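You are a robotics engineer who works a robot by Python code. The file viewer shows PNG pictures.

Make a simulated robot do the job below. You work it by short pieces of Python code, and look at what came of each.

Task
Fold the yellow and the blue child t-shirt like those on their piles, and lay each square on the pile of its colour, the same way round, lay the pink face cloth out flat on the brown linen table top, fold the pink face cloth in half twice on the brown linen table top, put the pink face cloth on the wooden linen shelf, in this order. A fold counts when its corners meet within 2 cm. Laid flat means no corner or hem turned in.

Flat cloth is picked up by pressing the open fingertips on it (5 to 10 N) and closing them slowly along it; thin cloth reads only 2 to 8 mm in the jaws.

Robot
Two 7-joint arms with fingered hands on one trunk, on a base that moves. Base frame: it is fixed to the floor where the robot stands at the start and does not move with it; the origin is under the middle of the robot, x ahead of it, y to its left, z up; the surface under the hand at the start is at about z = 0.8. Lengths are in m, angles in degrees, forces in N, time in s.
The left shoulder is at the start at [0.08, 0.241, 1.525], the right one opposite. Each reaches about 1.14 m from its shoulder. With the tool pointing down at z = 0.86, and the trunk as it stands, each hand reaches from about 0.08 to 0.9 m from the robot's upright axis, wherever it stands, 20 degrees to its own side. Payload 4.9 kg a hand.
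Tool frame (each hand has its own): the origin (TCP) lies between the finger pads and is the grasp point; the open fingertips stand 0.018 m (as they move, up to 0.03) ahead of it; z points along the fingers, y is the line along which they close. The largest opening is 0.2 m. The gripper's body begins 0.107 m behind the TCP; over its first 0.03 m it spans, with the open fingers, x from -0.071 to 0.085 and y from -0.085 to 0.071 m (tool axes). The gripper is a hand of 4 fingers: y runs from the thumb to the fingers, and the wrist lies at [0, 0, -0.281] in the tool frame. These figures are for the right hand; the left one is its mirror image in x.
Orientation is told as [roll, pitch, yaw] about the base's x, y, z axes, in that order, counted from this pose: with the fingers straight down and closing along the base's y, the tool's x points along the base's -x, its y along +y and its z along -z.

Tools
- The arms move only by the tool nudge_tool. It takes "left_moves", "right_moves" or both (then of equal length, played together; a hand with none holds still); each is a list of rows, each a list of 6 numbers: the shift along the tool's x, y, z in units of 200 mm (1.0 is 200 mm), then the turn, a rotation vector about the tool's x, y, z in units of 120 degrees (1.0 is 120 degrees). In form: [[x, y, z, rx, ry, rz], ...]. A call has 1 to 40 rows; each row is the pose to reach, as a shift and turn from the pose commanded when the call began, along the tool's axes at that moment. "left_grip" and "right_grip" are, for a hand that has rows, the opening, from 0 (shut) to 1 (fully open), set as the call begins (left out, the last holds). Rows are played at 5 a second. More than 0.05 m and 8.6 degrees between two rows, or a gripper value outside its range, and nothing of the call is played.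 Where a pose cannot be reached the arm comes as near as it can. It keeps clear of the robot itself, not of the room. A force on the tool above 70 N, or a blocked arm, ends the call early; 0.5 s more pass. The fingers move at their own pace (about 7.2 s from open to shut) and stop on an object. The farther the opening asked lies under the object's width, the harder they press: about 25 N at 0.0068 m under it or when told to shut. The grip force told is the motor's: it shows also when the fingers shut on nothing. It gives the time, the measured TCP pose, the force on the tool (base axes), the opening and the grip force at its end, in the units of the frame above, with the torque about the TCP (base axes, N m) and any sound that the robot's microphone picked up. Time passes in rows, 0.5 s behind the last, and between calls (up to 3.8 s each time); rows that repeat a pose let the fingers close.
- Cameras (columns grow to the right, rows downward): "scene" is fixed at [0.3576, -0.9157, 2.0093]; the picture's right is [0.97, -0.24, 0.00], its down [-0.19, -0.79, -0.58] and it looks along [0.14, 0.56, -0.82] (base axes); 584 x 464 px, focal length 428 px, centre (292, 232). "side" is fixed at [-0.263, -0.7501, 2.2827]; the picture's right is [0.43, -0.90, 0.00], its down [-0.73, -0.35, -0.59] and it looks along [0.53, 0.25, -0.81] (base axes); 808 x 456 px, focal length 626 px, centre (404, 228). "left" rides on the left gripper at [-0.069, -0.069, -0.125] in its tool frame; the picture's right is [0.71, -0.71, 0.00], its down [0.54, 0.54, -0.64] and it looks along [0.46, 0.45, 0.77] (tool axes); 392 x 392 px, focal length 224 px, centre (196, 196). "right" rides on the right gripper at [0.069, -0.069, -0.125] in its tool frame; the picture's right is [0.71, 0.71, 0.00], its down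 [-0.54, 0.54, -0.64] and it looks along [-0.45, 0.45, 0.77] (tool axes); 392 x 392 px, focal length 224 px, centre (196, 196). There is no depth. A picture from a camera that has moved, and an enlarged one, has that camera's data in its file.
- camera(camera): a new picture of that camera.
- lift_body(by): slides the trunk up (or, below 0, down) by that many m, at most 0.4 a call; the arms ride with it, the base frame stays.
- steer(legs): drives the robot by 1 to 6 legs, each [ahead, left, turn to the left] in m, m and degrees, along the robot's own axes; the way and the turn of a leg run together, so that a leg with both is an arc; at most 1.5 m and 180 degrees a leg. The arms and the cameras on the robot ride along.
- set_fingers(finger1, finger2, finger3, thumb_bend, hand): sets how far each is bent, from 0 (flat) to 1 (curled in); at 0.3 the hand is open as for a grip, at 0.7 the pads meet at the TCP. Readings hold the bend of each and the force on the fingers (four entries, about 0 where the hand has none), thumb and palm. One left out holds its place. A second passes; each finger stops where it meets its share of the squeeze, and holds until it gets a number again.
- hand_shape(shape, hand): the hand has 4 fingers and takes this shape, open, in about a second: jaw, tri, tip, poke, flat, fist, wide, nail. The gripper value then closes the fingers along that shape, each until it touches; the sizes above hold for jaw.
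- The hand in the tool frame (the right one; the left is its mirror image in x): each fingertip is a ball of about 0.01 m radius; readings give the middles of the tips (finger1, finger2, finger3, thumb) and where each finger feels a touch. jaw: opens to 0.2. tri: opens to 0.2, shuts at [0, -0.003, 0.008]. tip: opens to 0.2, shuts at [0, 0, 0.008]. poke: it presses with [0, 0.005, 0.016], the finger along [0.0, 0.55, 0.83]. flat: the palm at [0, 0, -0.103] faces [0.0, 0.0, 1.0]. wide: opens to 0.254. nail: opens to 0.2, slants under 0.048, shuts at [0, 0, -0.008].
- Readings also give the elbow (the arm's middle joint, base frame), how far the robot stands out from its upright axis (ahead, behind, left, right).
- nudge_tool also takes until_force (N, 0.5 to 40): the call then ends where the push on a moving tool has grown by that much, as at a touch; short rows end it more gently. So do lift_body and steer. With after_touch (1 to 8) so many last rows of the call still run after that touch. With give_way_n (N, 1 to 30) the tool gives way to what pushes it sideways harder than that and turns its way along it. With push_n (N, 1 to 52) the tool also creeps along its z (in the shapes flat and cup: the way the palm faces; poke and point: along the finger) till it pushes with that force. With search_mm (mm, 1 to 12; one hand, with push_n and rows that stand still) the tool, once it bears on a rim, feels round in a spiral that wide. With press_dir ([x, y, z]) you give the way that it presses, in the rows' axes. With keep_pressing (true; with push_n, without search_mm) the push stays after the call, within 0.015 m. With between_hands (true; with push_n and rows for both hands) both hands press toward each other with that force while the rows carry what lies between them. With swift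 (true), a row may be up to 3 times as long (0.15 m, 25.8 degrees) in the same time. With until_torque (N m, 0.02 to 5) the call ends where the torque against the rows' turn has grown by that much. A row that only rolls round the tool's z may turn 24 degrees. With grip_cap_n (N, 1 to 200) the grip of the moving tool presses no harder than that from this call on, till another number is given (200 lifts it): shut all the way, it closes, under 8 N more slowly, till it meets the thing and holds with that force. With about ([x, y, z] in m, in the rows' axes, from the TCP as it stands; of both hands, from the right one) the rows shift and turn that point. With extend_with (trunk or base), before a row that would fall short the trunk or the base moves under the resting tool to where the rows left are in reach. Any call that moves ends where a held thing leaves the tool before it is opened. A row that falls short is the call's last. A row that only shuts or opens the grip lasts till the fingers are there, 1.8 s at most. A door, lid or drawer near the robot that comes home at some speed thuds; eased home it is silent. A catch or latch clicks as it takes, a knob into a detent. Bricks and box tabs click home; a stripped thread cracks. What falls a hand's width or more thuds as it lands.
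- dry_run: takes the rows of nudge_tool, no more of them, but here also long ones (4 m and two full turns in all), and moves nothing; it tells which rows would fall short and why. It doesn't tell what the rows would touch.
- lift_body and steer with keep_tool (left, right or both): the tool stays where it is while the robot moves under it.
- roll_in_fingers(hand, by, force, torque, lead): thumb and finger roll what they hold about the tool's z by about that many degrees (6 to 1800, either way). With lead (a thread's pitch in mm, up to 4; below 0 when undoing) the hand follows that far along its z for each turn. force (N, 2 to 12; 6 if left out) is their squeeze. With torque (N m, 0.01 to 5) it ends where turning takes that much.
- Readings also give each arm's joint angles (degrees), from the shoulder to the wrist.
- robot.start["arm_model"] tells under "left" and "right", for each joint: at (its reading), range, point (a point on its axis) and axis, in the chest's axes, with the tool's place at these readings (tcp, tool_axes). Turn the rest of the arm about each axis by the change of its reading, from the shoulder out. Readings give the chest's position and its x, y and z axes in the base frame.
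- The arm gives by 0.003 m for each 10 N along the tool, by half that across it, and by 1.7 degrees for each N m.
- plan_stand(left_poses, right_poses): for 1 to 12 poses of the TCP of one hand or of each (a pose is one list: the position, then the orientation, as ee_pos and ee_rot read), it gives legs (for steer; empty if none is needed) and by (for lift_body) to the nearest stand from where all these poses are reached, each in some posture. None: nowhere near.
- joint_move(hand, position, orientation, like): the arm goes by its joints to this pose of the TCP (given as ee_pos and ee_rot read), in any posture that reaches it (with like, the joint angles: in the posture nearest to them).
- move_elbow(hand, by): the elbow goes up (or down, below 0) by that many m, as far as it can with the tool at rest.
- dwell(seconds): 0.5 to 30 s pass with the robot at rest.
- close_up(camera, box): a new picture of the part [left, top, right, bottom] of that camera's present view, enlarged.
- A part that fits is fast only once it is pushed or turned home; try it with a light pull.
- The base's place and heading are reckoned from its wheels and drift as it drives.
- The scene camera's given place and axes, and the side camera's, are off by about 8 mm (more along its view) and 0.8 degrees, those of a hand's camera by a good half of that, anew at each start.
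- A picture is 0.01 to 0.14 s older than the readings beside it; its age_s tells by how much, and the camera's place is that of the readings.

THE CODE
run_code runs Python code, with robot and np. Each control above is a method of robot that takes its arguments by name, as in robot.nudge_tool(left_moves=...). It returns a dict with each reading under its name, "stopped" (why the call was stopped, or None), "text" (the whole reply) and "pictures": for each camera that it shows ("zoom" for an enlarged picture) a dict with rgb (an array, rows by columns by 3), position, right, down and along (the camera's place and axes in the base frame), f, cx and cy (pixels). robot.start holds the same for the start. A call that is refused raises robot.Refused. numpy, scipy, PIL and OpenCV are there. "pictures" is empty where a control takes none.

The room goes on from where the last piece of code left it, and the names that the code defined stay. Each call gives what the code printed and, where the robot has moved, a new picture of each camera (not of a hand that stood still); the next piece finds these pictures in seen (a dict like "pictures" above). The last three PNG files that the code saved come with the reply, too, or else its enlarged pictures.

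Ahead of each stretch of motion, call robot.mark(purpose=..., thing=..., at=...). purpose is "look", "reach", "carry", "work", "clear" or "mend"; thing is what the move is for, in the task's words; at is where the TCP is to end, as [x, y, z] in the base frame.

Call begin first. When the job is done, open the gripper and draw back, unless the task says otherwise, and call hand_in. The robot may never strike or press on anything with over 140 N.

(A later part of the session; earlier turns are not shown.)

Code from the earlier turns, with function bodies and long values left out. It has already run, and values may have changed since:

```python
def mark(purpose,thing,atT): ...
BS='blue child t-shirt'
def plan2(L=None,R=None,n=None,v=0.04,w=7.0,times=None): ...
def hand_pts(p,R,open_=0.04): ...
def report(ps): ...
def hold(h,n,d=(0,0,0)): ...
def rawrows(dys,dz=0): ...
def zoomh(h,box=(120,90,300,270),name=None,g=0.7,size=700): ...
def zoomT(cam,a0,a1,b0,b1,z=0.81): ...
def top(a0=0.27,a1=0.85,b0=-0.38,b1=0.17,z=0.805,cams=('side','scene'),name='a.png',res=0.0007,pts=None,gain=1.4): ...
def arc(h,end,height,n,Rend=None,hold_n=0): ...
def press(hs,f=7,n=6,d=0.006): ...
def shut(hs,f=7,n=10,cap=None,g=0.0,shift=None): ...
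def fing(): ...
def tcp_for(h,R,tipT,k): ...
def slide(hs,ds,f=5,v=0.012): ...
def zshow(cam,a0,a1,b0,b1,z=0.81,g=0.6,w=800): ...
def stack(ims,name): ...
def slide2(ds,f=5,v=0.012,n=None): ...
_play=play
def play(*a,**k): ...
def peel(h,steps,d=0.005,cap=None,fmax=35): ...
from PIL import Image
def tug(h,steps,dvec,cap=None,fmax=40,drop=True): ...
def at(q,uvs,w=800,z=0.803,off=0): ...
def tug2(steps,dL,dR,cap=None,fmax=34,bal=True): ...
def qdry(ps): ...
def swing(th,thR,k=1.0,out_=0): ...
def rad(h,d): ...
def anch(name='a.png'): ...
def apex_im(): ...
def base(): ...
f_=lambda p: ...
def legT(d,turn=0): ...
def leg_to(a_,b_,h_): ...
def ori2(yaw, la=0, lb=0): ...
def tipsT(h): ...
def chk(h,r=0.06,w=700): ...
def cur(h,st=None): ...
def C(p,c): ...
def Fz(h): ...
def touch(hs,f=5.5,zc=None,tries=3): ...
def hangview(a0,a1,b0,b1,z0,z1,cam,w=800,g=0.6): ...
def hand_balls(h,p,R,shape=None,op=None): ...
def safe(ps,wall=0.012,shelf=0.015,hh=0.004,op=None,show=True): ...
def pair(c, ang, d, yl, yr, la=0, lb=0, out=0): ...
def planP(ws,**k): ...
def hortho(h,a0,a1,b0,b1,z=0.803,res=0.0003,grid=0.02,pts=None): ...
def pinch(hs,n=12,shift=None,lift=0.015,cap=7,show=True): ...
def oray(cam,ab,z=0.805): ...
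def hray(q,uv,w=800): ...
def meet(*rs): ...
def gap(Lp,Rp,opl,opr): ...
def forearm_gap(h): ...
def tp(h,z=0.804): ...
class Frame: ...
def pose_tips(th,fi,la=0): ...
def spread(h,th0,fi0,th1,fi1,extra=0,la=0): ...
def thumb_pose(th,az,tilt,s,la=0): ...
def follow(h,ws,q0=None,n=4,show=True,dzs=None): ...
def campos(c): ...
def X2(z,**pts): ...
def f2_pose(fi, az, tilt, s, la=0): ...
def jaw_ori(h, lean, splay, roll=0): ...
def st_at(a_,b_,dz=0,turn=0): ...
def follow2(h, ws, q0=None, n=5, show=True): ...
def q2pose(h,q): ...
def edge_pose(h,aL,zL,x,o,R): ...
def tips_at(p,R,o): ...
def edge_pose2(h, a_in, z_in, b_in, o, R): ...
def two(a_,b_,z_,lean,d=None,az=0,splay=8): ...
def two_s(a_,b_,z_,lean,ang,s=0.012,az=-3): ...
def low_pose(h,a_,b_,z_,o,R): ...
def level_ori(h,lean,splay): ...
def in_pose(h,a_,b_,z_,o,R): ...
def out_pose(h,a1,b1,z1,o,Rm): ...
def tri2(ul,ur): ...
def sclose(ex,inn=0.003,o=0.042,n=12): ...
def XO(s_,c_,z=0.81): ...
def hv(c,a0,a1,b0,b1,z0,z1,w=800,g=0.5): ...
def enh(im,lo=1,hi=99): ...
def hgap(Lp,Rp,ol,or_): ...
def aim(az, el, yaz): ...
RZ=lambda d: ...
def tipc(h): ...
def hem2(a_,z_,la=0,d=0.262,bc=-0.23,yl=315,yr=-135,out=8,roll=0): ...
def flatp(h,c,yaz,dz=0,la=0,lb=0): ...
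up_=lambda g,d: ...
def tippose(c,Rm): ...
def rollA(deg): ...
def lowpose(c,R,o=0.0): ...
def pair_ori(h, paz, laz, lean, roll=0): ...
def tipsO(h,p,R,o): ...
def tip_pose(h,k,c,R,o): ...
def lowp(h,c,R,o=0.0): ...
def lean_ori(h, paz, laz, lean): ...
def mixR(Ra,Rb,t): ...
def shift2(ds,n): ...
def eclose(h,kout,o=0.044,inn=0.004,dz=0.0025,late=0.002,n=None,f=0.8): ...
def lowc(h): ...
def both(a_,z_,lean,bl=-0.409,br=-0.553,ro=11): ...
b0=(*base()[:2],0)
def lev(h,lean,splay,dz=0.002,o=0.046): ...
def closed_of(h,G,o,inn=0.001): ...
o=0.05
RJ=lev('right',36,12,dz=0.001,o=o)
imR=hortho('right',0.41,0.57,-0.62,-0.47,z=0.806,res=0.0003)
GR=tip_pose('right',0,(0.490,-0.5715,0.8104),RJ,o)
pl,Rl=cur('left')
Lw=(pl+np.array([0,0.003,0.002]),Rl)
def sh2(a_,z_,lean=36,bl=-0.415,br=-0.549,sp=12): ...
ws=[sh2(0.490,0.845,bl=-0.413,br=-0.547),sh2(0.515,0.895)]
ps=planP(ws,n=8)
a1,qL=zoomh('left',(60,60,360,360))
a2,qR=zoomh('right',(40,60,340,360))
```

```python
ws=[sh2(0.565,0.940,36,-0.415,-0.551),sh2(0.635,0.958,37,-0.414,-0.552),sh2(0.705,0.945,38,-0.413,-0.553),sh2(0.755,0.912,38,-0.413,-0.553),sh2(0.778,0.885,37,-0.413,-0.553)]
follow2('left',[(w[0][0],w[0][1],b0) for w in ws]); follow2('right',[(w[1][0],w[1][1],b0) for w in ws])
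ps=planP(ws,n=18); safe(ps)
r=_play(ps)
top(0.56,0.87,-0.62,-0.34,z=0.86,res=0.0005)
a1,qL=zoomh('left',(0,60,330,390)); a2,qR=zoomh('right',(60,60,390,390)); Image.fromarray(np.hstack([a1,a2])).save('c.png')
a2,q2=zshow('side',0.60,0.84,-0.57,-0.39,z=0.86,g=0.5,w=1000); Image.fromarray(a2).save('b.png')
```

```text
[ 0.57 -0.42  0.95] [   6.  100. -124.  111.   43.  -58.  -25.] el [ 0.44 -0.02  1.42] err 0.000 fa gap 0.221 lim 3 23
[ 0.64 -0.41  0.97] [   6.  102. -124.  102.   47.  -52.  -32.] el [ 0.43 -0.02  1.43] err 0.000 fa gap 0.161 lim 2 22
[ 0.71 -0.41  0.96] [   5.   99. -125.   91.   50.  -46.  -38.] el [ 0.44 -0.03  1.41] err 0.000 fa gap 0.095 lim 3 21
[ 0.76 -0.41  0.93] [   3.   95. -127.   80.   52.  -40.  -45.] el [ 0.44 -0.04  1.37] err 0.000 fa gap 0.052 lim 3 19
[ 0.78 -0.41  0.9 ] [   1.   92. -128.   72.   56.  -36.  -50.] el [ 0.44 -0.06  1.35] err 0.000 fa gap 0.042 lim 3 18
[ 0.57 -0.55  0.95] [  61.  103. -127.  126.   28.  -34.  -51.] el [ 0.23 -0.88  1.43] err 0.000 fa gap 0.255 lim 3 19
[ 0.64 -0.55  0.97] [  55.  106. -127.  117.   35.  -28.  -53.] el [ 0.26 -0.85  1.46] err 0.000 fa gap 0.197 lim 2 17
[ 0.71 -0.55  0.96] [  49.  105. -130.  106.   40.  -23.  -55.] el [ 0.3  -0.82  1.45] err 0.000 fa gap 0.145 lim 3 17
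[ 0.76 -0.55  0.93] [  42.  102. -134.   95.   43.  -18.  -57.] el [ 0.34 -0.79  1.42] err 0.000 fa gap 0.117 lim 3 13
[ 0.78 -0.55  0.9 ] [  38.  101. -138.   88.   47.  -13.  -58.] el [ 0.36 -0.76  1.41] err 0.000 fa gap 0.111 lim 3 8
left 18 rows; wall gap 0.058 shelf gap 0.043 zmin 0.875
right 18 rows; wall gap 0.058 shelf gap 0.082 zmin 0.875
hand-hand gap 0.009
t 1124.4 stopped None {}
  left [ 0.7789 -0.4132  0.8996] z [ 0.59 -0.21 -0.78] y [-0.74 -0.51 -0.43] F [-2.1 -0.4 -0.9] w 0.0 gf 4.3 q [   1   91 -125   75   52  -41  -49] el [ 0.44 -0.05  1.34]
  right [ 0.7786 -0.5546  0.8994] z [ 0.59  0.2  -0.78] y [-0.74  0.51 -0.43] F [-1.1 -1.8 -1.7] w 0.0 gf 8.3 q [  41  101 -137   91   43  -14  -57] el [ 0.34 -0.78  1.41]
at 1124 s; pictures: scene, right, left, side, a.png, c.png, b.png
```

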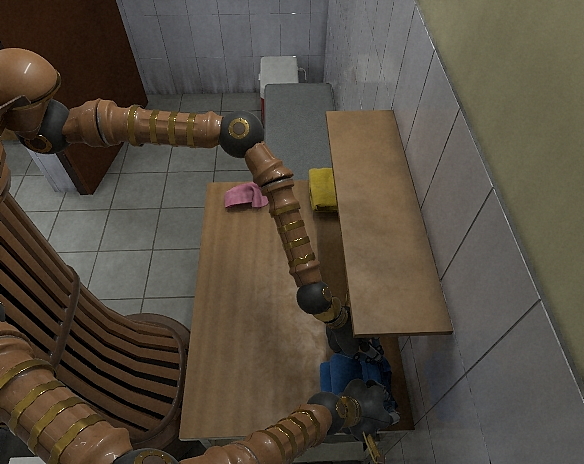

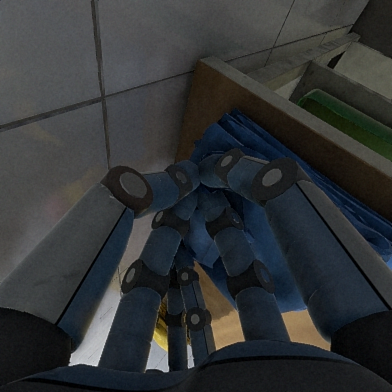

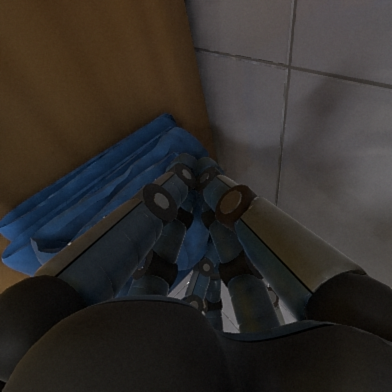

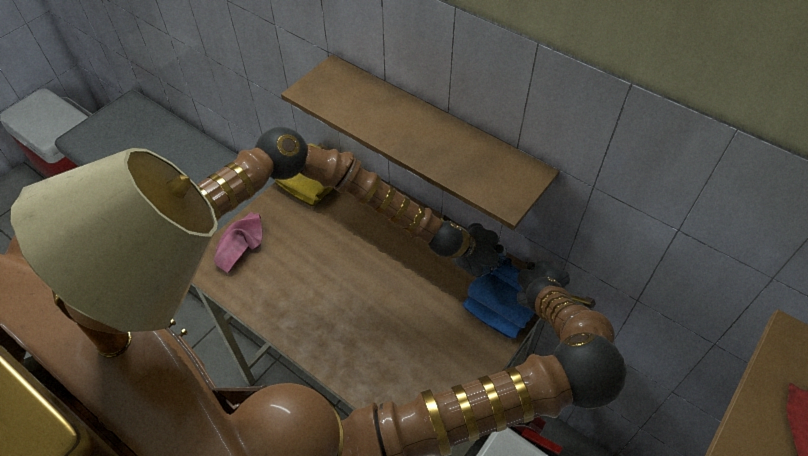

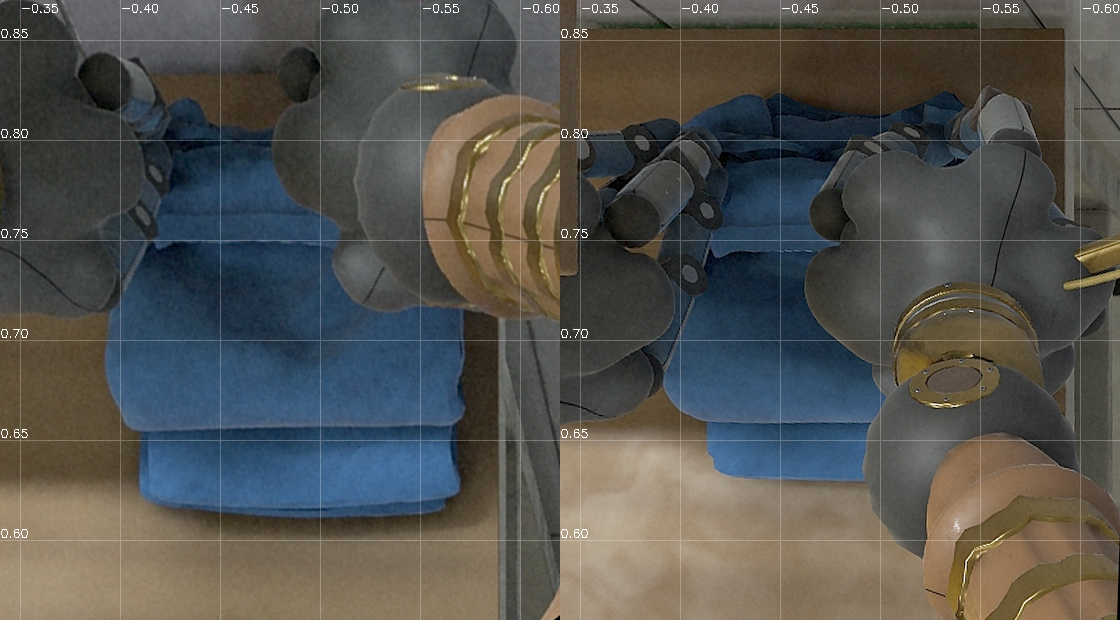

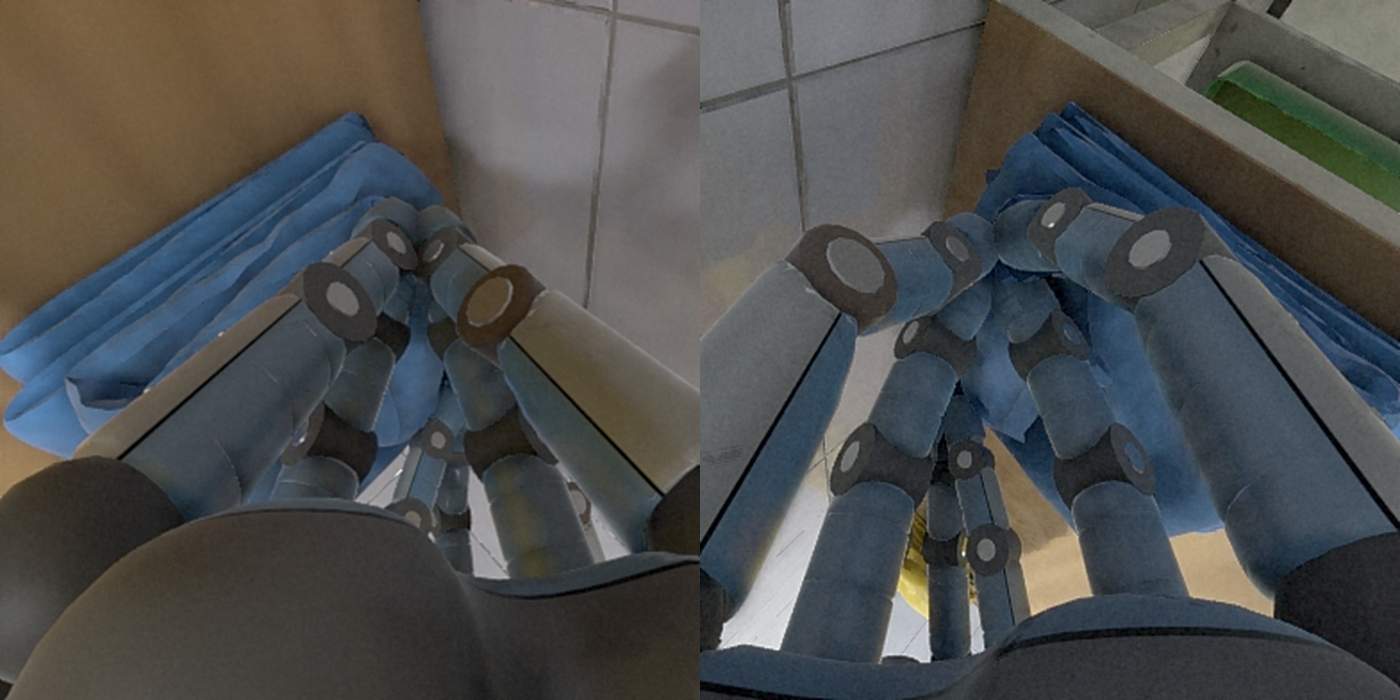

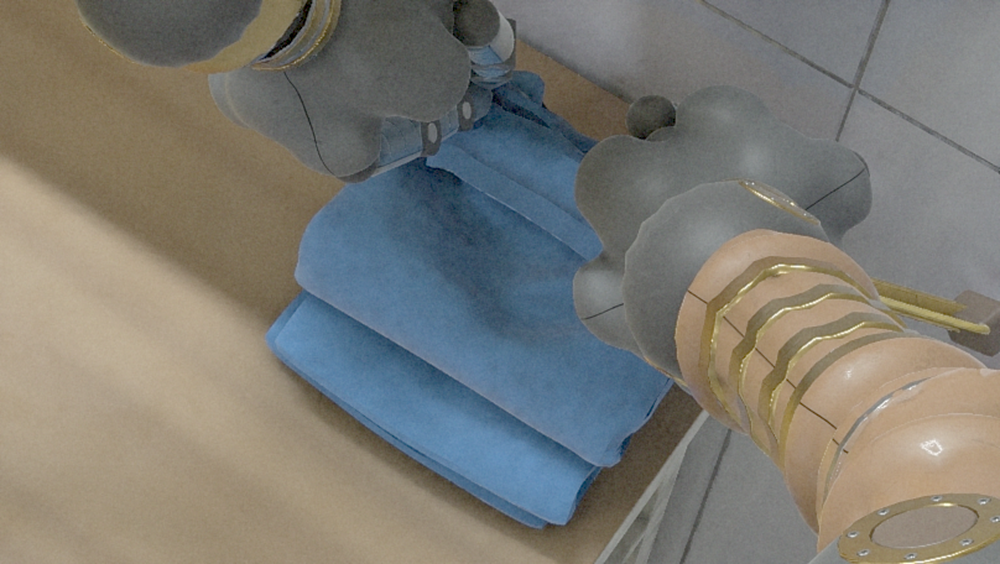

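```python
bl,br=-0.414,-0.554
ws=[sh2(0.748,0.932,37,bl,br),sh2(0.695,0.957,36,bl,br),sh2(0.690,0.940,35,bl,br),sh2(0.722,0.910,34,bl,br),sh2(0.752,0.878,33,bl,br)]
ps=planP(ws,n=18); safe(ps); mark('work',BS,ws[-1][0][0])
r=_play(ps)
top(0.56,0.87,-0.62,-0.34,z=0.86,res=0.0005)
a1,qL=zoomh('left',(0,60,330,390)); a2,qR=zoomh('right',(60,60,390,390)); Image.fromarray(np.hstack([a1,a2])).save('c.png')
a2,q2=zshow('side',0.60,0.84,-0.57,-0.39,z=0.86,g=0.5,w=1000); Image.fromarray(a2).save('b.png')
```

```text
left 18 rows; wall gap 0.061 shelf gap 0.039 zmin 0.868
right 18 rows; wall gap 0.061 shelf gap 0.072 zmin 0.868
hand-hand gap 0.013
t 1129.0 stopped None {}
  left [ 0.7539 -0.415   0.8919] z [ 0.53 -0.21 -0.82] y [-0.79 -0.48 -0.39] F [-1.5 -0.3 -0.9] w 0.0 gf 3.4 q [   1   91 -124   76   58  -41  -54] el [ 0.44 -0.05  1.34]
  right [ 0.7537 -0.5538  0.8914] z [ 0.54  0.21 -0.82] y [-0.78  0.48 -0.4 ] F [-3.1 -0.2  0.2] w 0.0 gf 7.8 q [  42  101 -136   93   54  -16  -70] el [ 0.34 -0.79  1.41]
at 1129 s; pictures: scene, right, left, side, a.png, c.png, b.png
```

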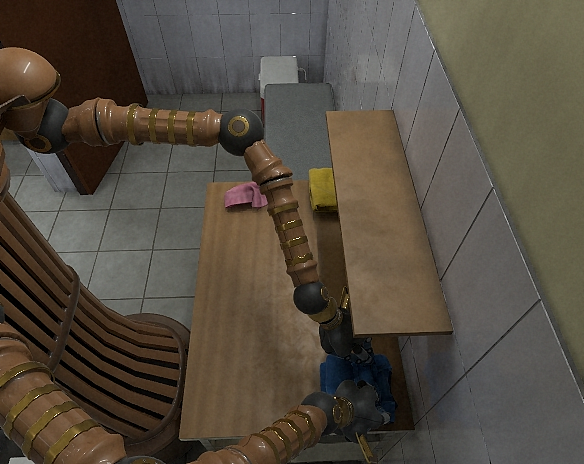

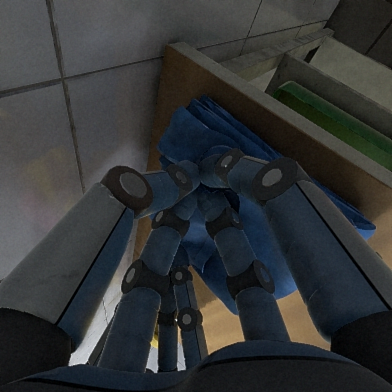

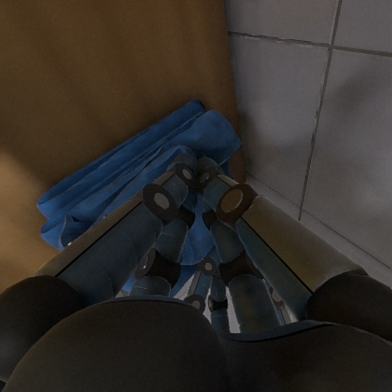

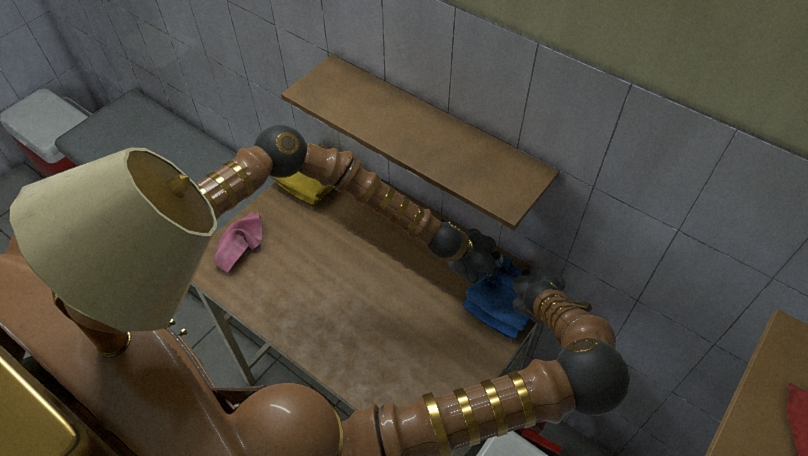

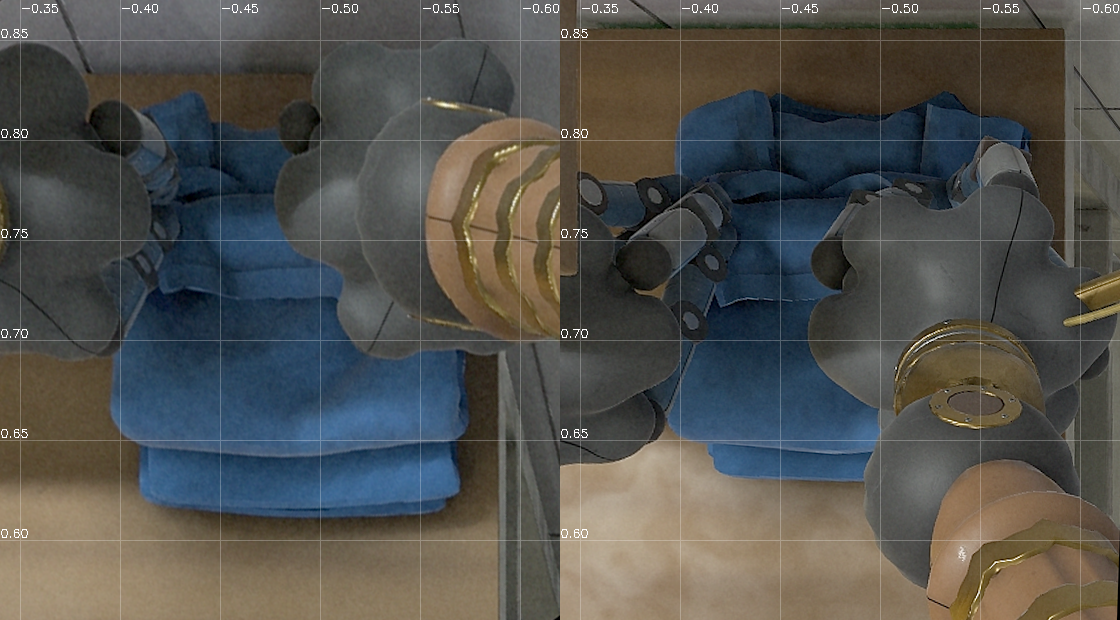

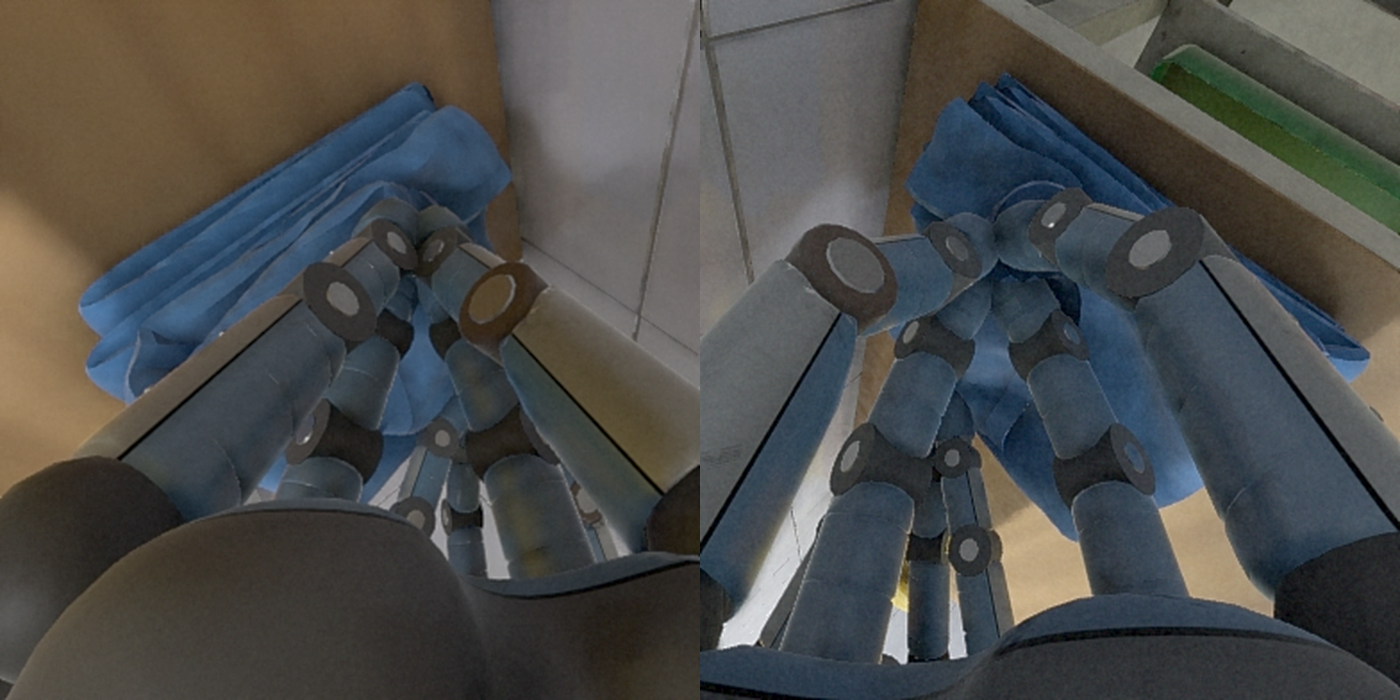

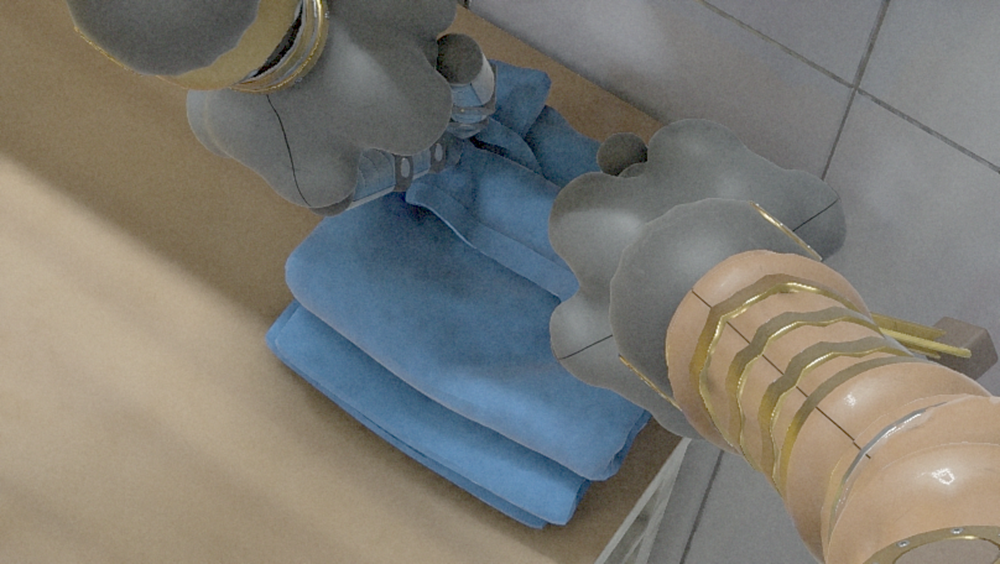

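```python
ps={}
for h,sg in(('left',1),('right',-1)):
    p,Rm=cur(h); ps[h]=[(p+np.array([0.010,sg*0.008,0.008])*min(1,(k+1)/5),Rm) for k in range(6)]
print(hgap(ps['left'][-1],ps['right'][-1],0.032,0.032))
mark('clear',BS,ps['left'][-1][0])
r=_play(ps,lg=0.032/0.2,rg_=0.032/0.2)
print(tipsT('left').round(4));print(tipsT('right').round(4))
top(0.56,0.87,-0.62,-0.34,z=0.87,res=0.0005)
a1,qL=zoomh('left',(60,60,330,330)); a2,qR=zoomh('right',(60,60,330,330)); Image.fromarray(np.hstack([a1,a2])).save('c.png')
a2,q2=zshow('side',0.60,0.84,-0.57,-0.39,z=0.86,g=0.5,w=1000); Image.fromarray(a2).save('b.png')
```

```text
0.02054499342446147
t 1131.2 stopped None {}
  left [ 0.7629 -0.4067  0.8998] z [ 0.53 -0.21 -0.82] y [-0.79 -0.48 -0.39] F [ 0.9  0.1 -1. ] w 0.0318 gf 0.0 q [   2   92 -124   76   60  -40  -56] el [ 0.44 -0.04  1.35]
  right [ 0.7624 -0.5618  0.8988] z [ 0.53  0.21 -0.82] y [-0.79  0.48 -0.39] F [-1.7 -1.4 -0.3] w 0.032 gf 0.0 q [  44  100 -134   91   65  -16  -82] el [ 0.33 -0.79  1.41]
[[ 0.7592 -0.3864  0.8823]
 [ 0.7467 -0.4211  0.8838]
 [ 0.7756 -0.4304  0.9039]
 [ 0.7876 -0.3957  0.9037]]
[[ 0.7579 -0.5824  0.8808]
 [ 0.7461 -0.5482  0.8821]
 [ 0.7746 -0.5379  0.9034]
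 [ 0.7865 -0.5732  0.9023]]
at 1131 s; pictures: scene, right, left, side, a.png, c.png, b.png
```

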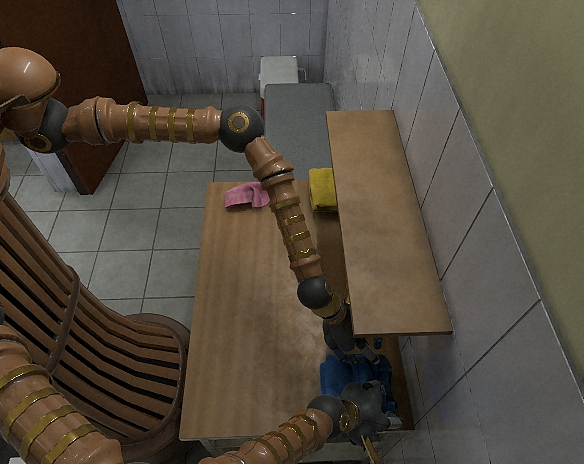

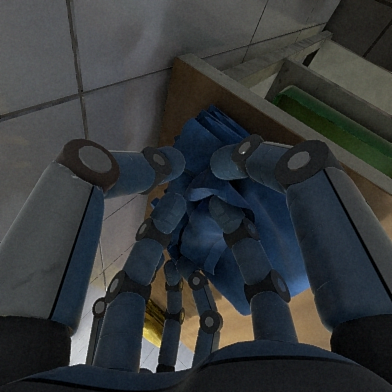

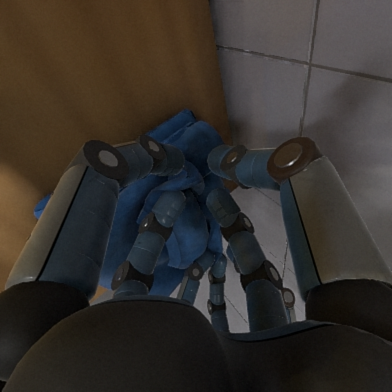

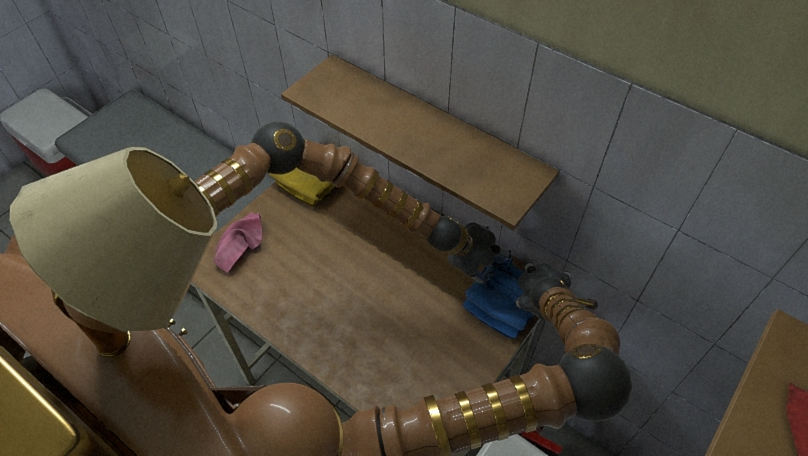

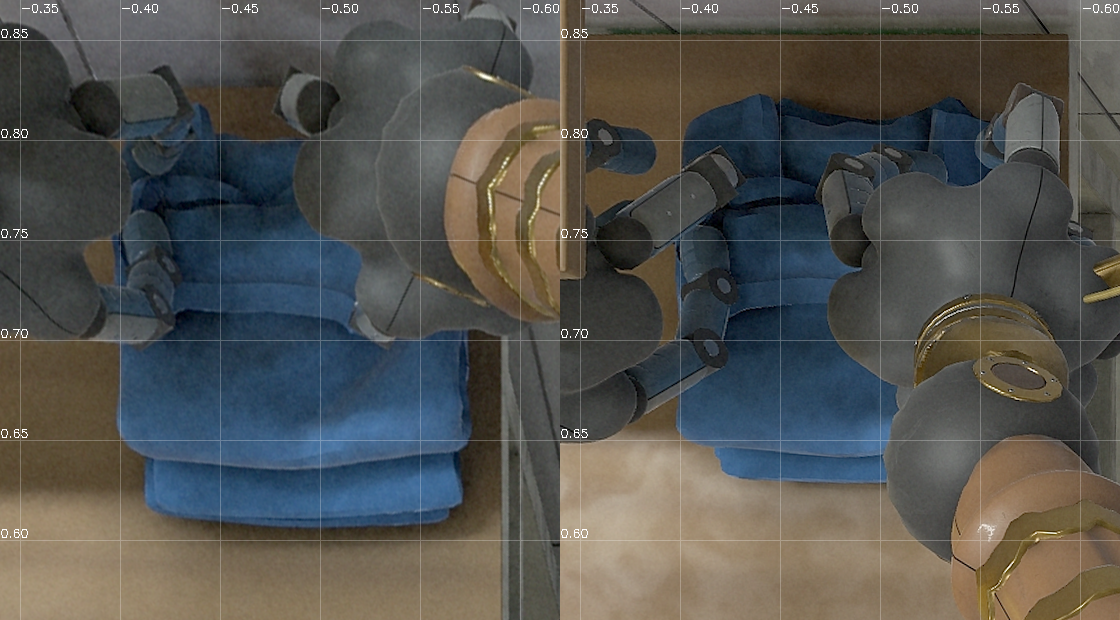

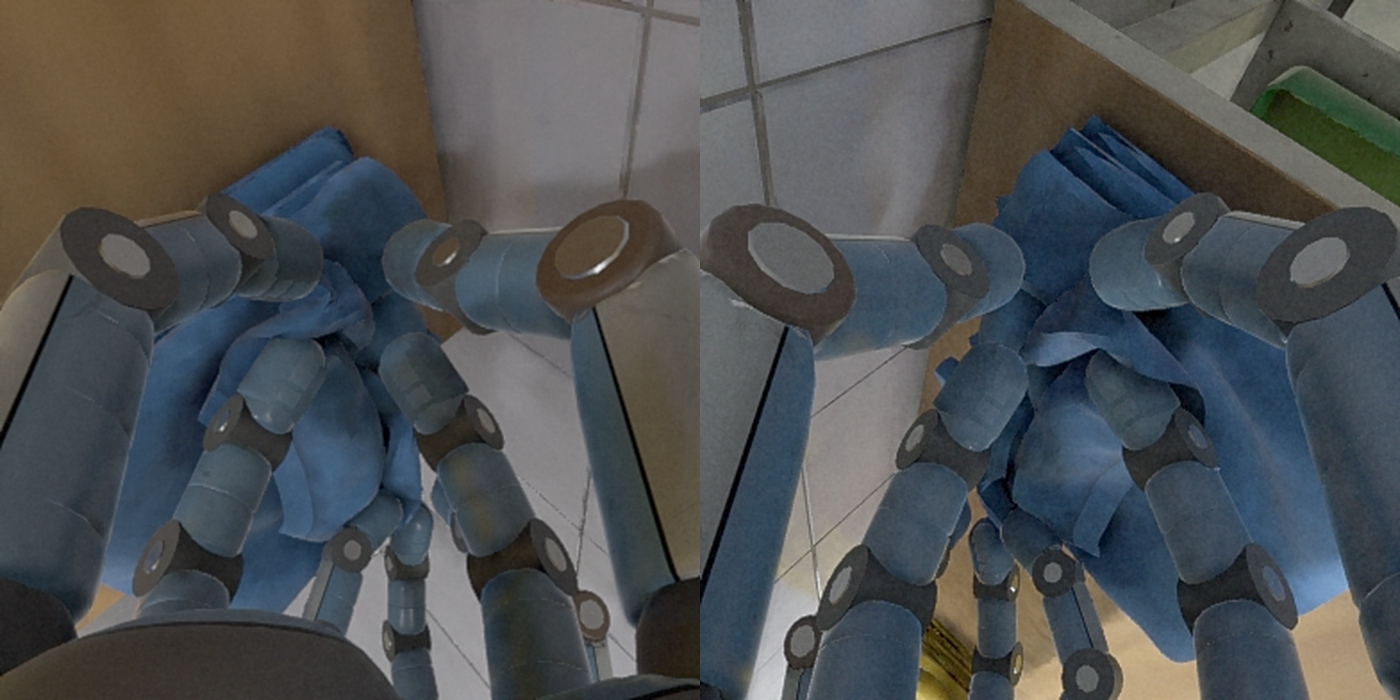

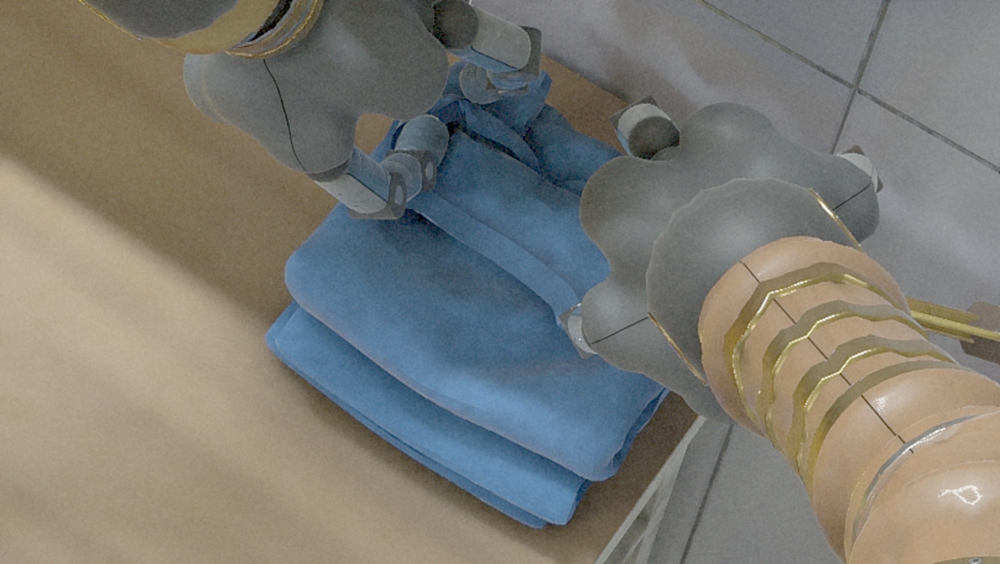

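```python
def inn2(a_,z_,lean=34,bl=-0.428,br=-0.540,o=0.032,sp=12,dz=-0.002,ar=None):
    return tip_pose('left',1,(a_,bl,z_),lev('left',lean,sp,dz=dz,o=o),o),tip_pose('right',1,(a_ if ar is None else ar,br,z_),lev('right',lean,sp,dz=dz,o=o),o)
ws=[(up_(cur('left'),0.022),up_(cur('right'),0.022)),inn2(0.705,0.918,bl=-0.424,br=-0.544),inn2(0.672,0.897,bl=-0.426,br=-0.542)]
print([round(hgap(*w,0.032,0.032),3) for w in ws])
ps=planP(ws,n=10); safe(ps,op=0.032); mark('reach',BS,ws[-1][0][0])
r=_play(ps)
top(0.56,0.87,-0.62,-0.34,z=0.87,res=0.0005)
a1,qL=zoomh('left',(100,100,330,330)); a2,qR=zoomh('right',(60,100,290,330)); Image.fromarray(np.hstack([a1,a2])).save('c.png')
```

```text
[np.float64(0.021), np.float64(0.001), np.float64(-0.003)]
left 10 rows; wall gap 0.062 shelf gap 0.024 zmin 0.880
right 10 rows; wall gap 0.063 shelf gap 0.097 zmin 0.879
hand-hand gap -0.003
Traceback (most recent call last):
  File "code459", line 5, in <module>
    ps=planP(ws,n=10); safe(ps,op=0.032); mark('reach',BS,ws[-1][0][0])
                       ~~~~^^^^^^^^^^^^^
  File "code131", line 26, in safe
    assert d>hh
           ^^^^
AssertionError
at 1131 s; pictures: none, as the robot has not moved
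```

```python
for lean,o_,dz in [(34,0.032,0.001),(38,0.032,0.001),(38,0.024,0.001),(38,0.024,0.0),(41,0.024,0.0),(38,0.018,0.0)]:
    w=inn2(0.672,0.897,lean,-0.424,-0.539,o_,12,dz); print(lean,o_,dz,round(hgap(*w,o_,o_),3))
```

```text
34 0.032 0.001 0.012
38 0.032 0.001 0.016
38 0.024 0.001 0.015
38 0.024 0.0 0.01
41 0.024 0.0 0.013
38 0.018 0.0 0.009
at 1131 s; pictures: none, as the robot has not moved
```

```python
K=dict(lean=38,bl=-0.425,br=-0.537,o=0.032,sp=12,dz=0.001)
ws=[(up_(cur('left'),0.022),up_(cur('right'),0.022)),inn2(0.705,0.918,**dict(K,bl=-0.423,br=-0.542)),inn2(0.672,0.895,**K)]
ps=planP(ws,n=10); safe(ps,op=0.032); mark('reach',BS,ws[-1][0][0])
r=_play(ps)
top(0.56,0.87,-0.62,-0.34,z=0.87,res=0.0005)
a1,qL=zoomh('left',(100,100,330,330)); a2,qR=zoomh('right',(60,100,290,330)); Image.fromarray(np.hstack([a1,a2])).save('c.png')
```

```text
left 10 rows; wall gap 0.062 shelf gap 0.025 zmin 0.881
right 10 rows; wall gap 0.063 shelf gap 0.100 zmin 0.880
hand-hand gap 0.013
t 1134.3 stopped None {}
  left [ 0.6856 -0.4098  0.9122] z [ 0.6  -0.2  -0.77] y [-0.74 -0.52 -0.43] F [-0.9 -1.  -0.6] w 0.0318 gf 0.1 q [   5   93 -124   93   43  -51  -35] el [ 0.44 -0.02  1.36]
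  right [ 0.687  -0.5523  0.9123] z [ 0.6   0.2  -0.77] y [-0.73  0.52 -0.43] F [-1.8 -1.9 -0.3] w 0.032 gf 0.0 q [  60   90 -120  108   40  -33  -73] el [ 0.25 -0.88  1.34]
at 1134 s; pictures: scene, right, left, side, a.png, c.png
```

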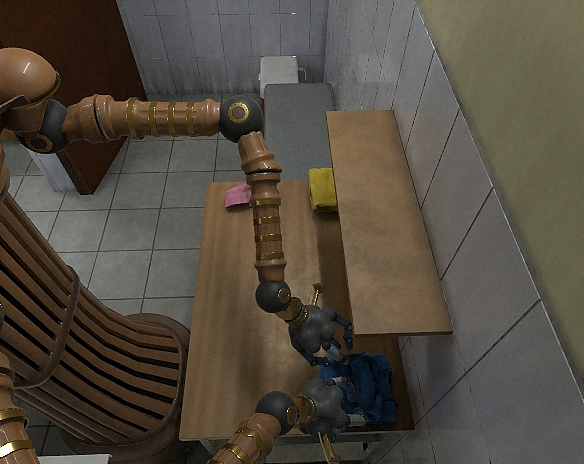

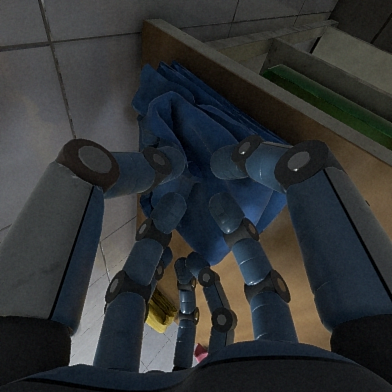

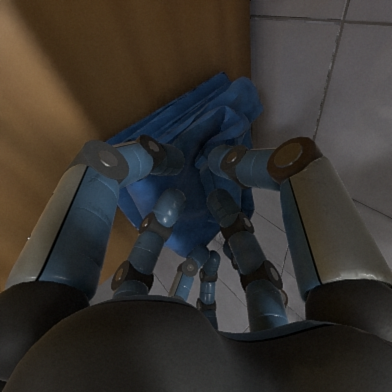

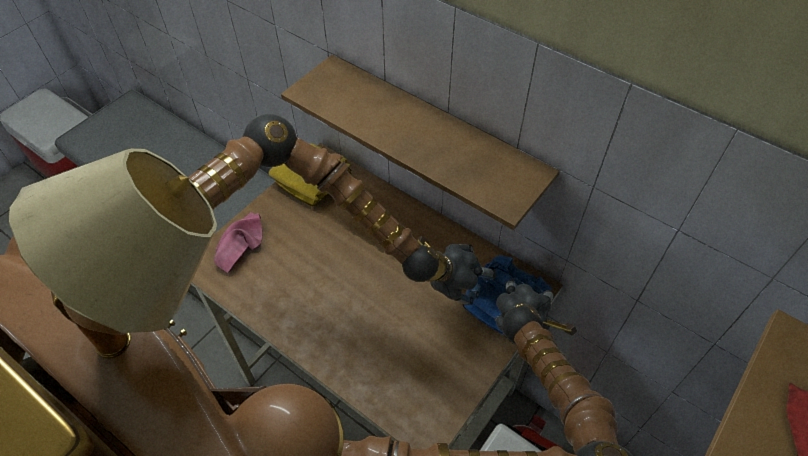

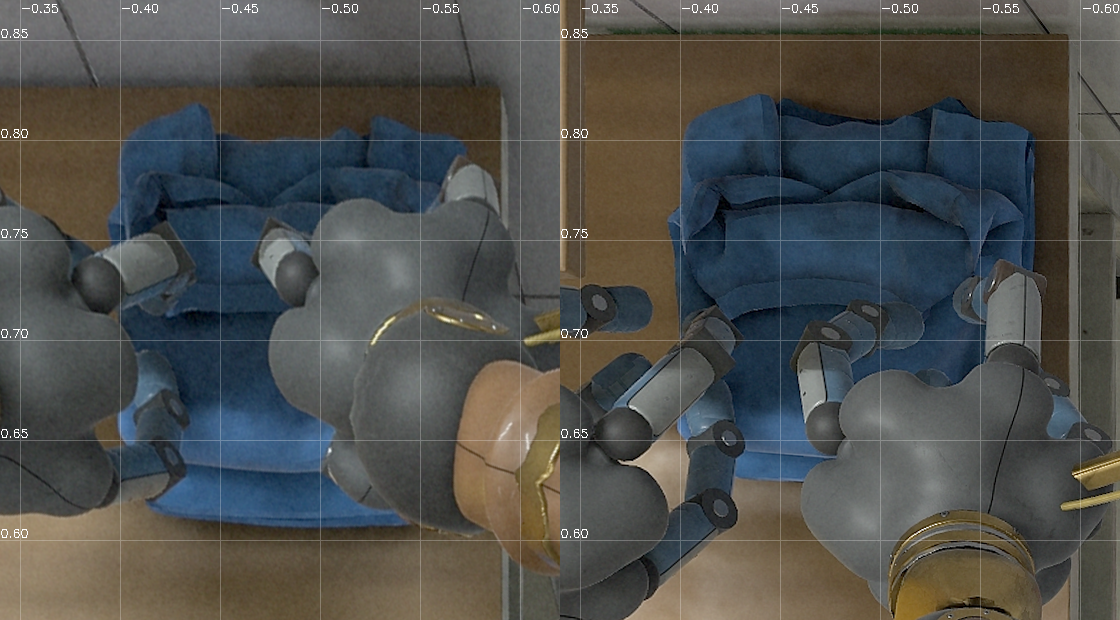

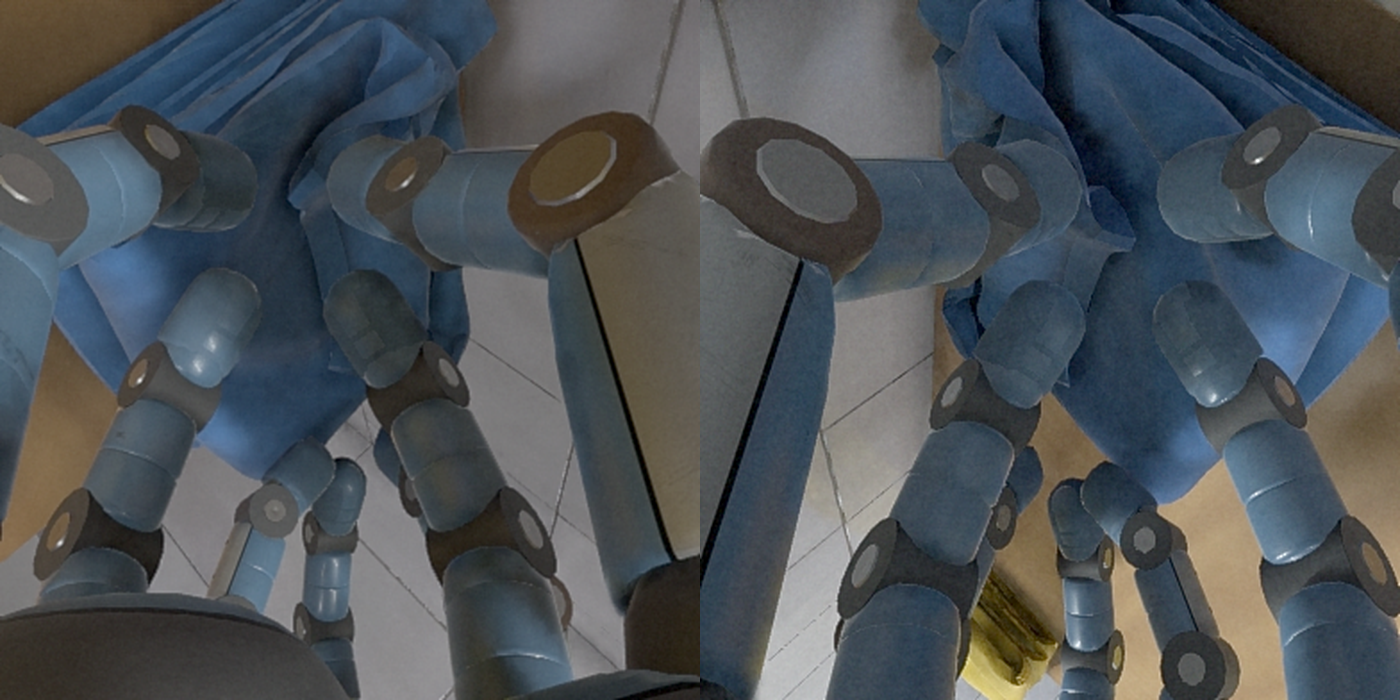

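```python
cL,cR=C(qL,'left'),C(qR,'right')
print('L tip',meet(hray(cL,(290,203),700),hray(cR,(328,385),700)), meet(hray(cL,(290,203),700),oray('scene',(0.711,-0.422),0.87)))
print('R tip',meet(hray(cR,(433,243),700),hray(cL,(330,372),700)))
print(tipsT('left').round(4));print(tipsT('right').round(4))
```

```text
L tip (array([ 0.7164, -0.4265,  0.8807]), [0.0085, 0.0085]) (array([ 0.7091, -0.4249,  0.8777]), [0.0007, 0.0007])
R tip (array([ 0.705 , -0.5229,  0.874 ]), [0.0005, 0.0005])
[[ 0.6825 -0.3901  0.8939]
 [ 0.6713 -0.4252  0.8955]
 [ 0.6989 -0.4328  0.9179]
 [ 0.7096 -0.3976  0.9176]]
[[ 0.6828 -0.5722  0.8935]
 [ 0.6734 -0.5375  0.8936]
 [ 0.6999 -0.5291  0.9185]
 [ 0.7101 -0.5649  0.9173]]
at 1134 s; pictures: none, as the robot has not moved
```

```python
K=dict(lean=39,bl=-0.426,br=-0.535,o=0.032,sp=12,dz=0.001)
ws=[inn2(0.678,0.876,**K),inn2(0.695,0.8675,**K),inn2(0.735,0.868,**K),inn2(0.775,0.872,**dict(K,lean=40)),inn2(0.808,0.874,**dict(K,lean=41,bl=-0.423,br=-0.538))]
follow2('left',[(w[0][0],w[0][1],b0) for w in ws[-2:]]); follow2('right',[(w[1][0],w[1][1],b0) for w in ws[-2:]])
ps=planP(ws,n=16); safe(ps,op=0.032); mark('work',BS,ws[-1][0][0])
r=_play(ps)
top(0.56,0.87,-0.62,-0.34,z=0.865,res=0.0005)
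a1,qL=zoomh('left',(60,80,330,350)); a2,qR=zoomh('right',(60,80,330,350)); Image.fromarray(np.hstack([a1,a2])).save('c.png')
```

```text
[ 0.79 -0.41  0.89] [   2.   89. -125.   72.   48.  -38.  -46.] el [ 0.44 -0.05  1.32] err 0.000 fa gap 0.054 lim 3 21
[ 0.82 -0.41  0.89] [   0.   88. -126.   65.   51.  -35.  -51.] el [ 0.44 -0.06  1.32] err 0.000 fa gap 0.036 lim 3 21
[ 0.79 -0.55  0.89] [  47.   88. -122.   87.   50.  -24.  -78.] el [ 0.32 -0.81  1.32] err 0.000 fa gap 0.118 lim 3 25
[ 0.82 -0.55  0.89] [  43.   88. -123.   81.   54.  -21.  -81.] el [ 0.34 -0.79  1.32] err 0.000 fa gap 0.111 lim 3 23
left 16 rows; wall gap 0.010 shelf gap 0.043 zmin 0.856
Traceback (most recent call last):
  File "code463", line 4, in <module>
    ps=planP(ws,n=16); safe(ps,op=0.032); mark('work',BS,ws[-1][0][0])
                       ~~~~^^^^^^^^^^^^^
  File "code131", line 19, in safe
    assert w>wall and s>shelf
           ^^^^^^^^^^^^^^^^^^
AssertionError
at 1134 s; pictures: none, as the robot has not moved
```

```python
ws[-1]=inn2(0.800,0.874,**dict(K,lean=42,bl=-0.423,br=-0.538))
ps=planP(ws,n=16); safe(ps,op=0.032); mark('work',BS,ws[-1][0][0])
r=_play(ps)
top(0.56,0.87,-0.62,-0.34,z=0.865,res=0.0005)
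a1,qL=zoomh('left',(60,80,330,350)); a2,qR=zoomh('right',(60,80,330,350)); Image.fromarray(np.hstack([a1,a2])).save('c.png')
```

```text
left 16 rows; wall gap 0.019 shelf gap 0.051 zmin 0.856
right 16 rows; wall gap 0.019 shelf gap 0.116 zmin 0.856
hand-hand gap 0.011
t 1138.2 stopped None {}
  left [ 0.8132 -0.4071  0.8924] z [ 0.65 -0.21 -0.73] y [-0.7  -0.55 -0.46] F [-2.4 -0.1 -1. ] w 0.0318 gf 0.0 q [   1   88 -124   70   46  -39  -45] el [ 0.44 -0.05  1.32]
  right [ 0.8124 -0.5547  0.8928] z [ 0.66  0.21 -0.72] y [-0.69  0.55 -0.47] F [-2.5 -1.  -1. ] w 0.0323 gf 0.0 q [  48   87 -121   86   47  -22  -77] el [ 0.31 -0.82  1.32]
at 1138 s; pictures: scene, right, left, side, a.png, c.png
```

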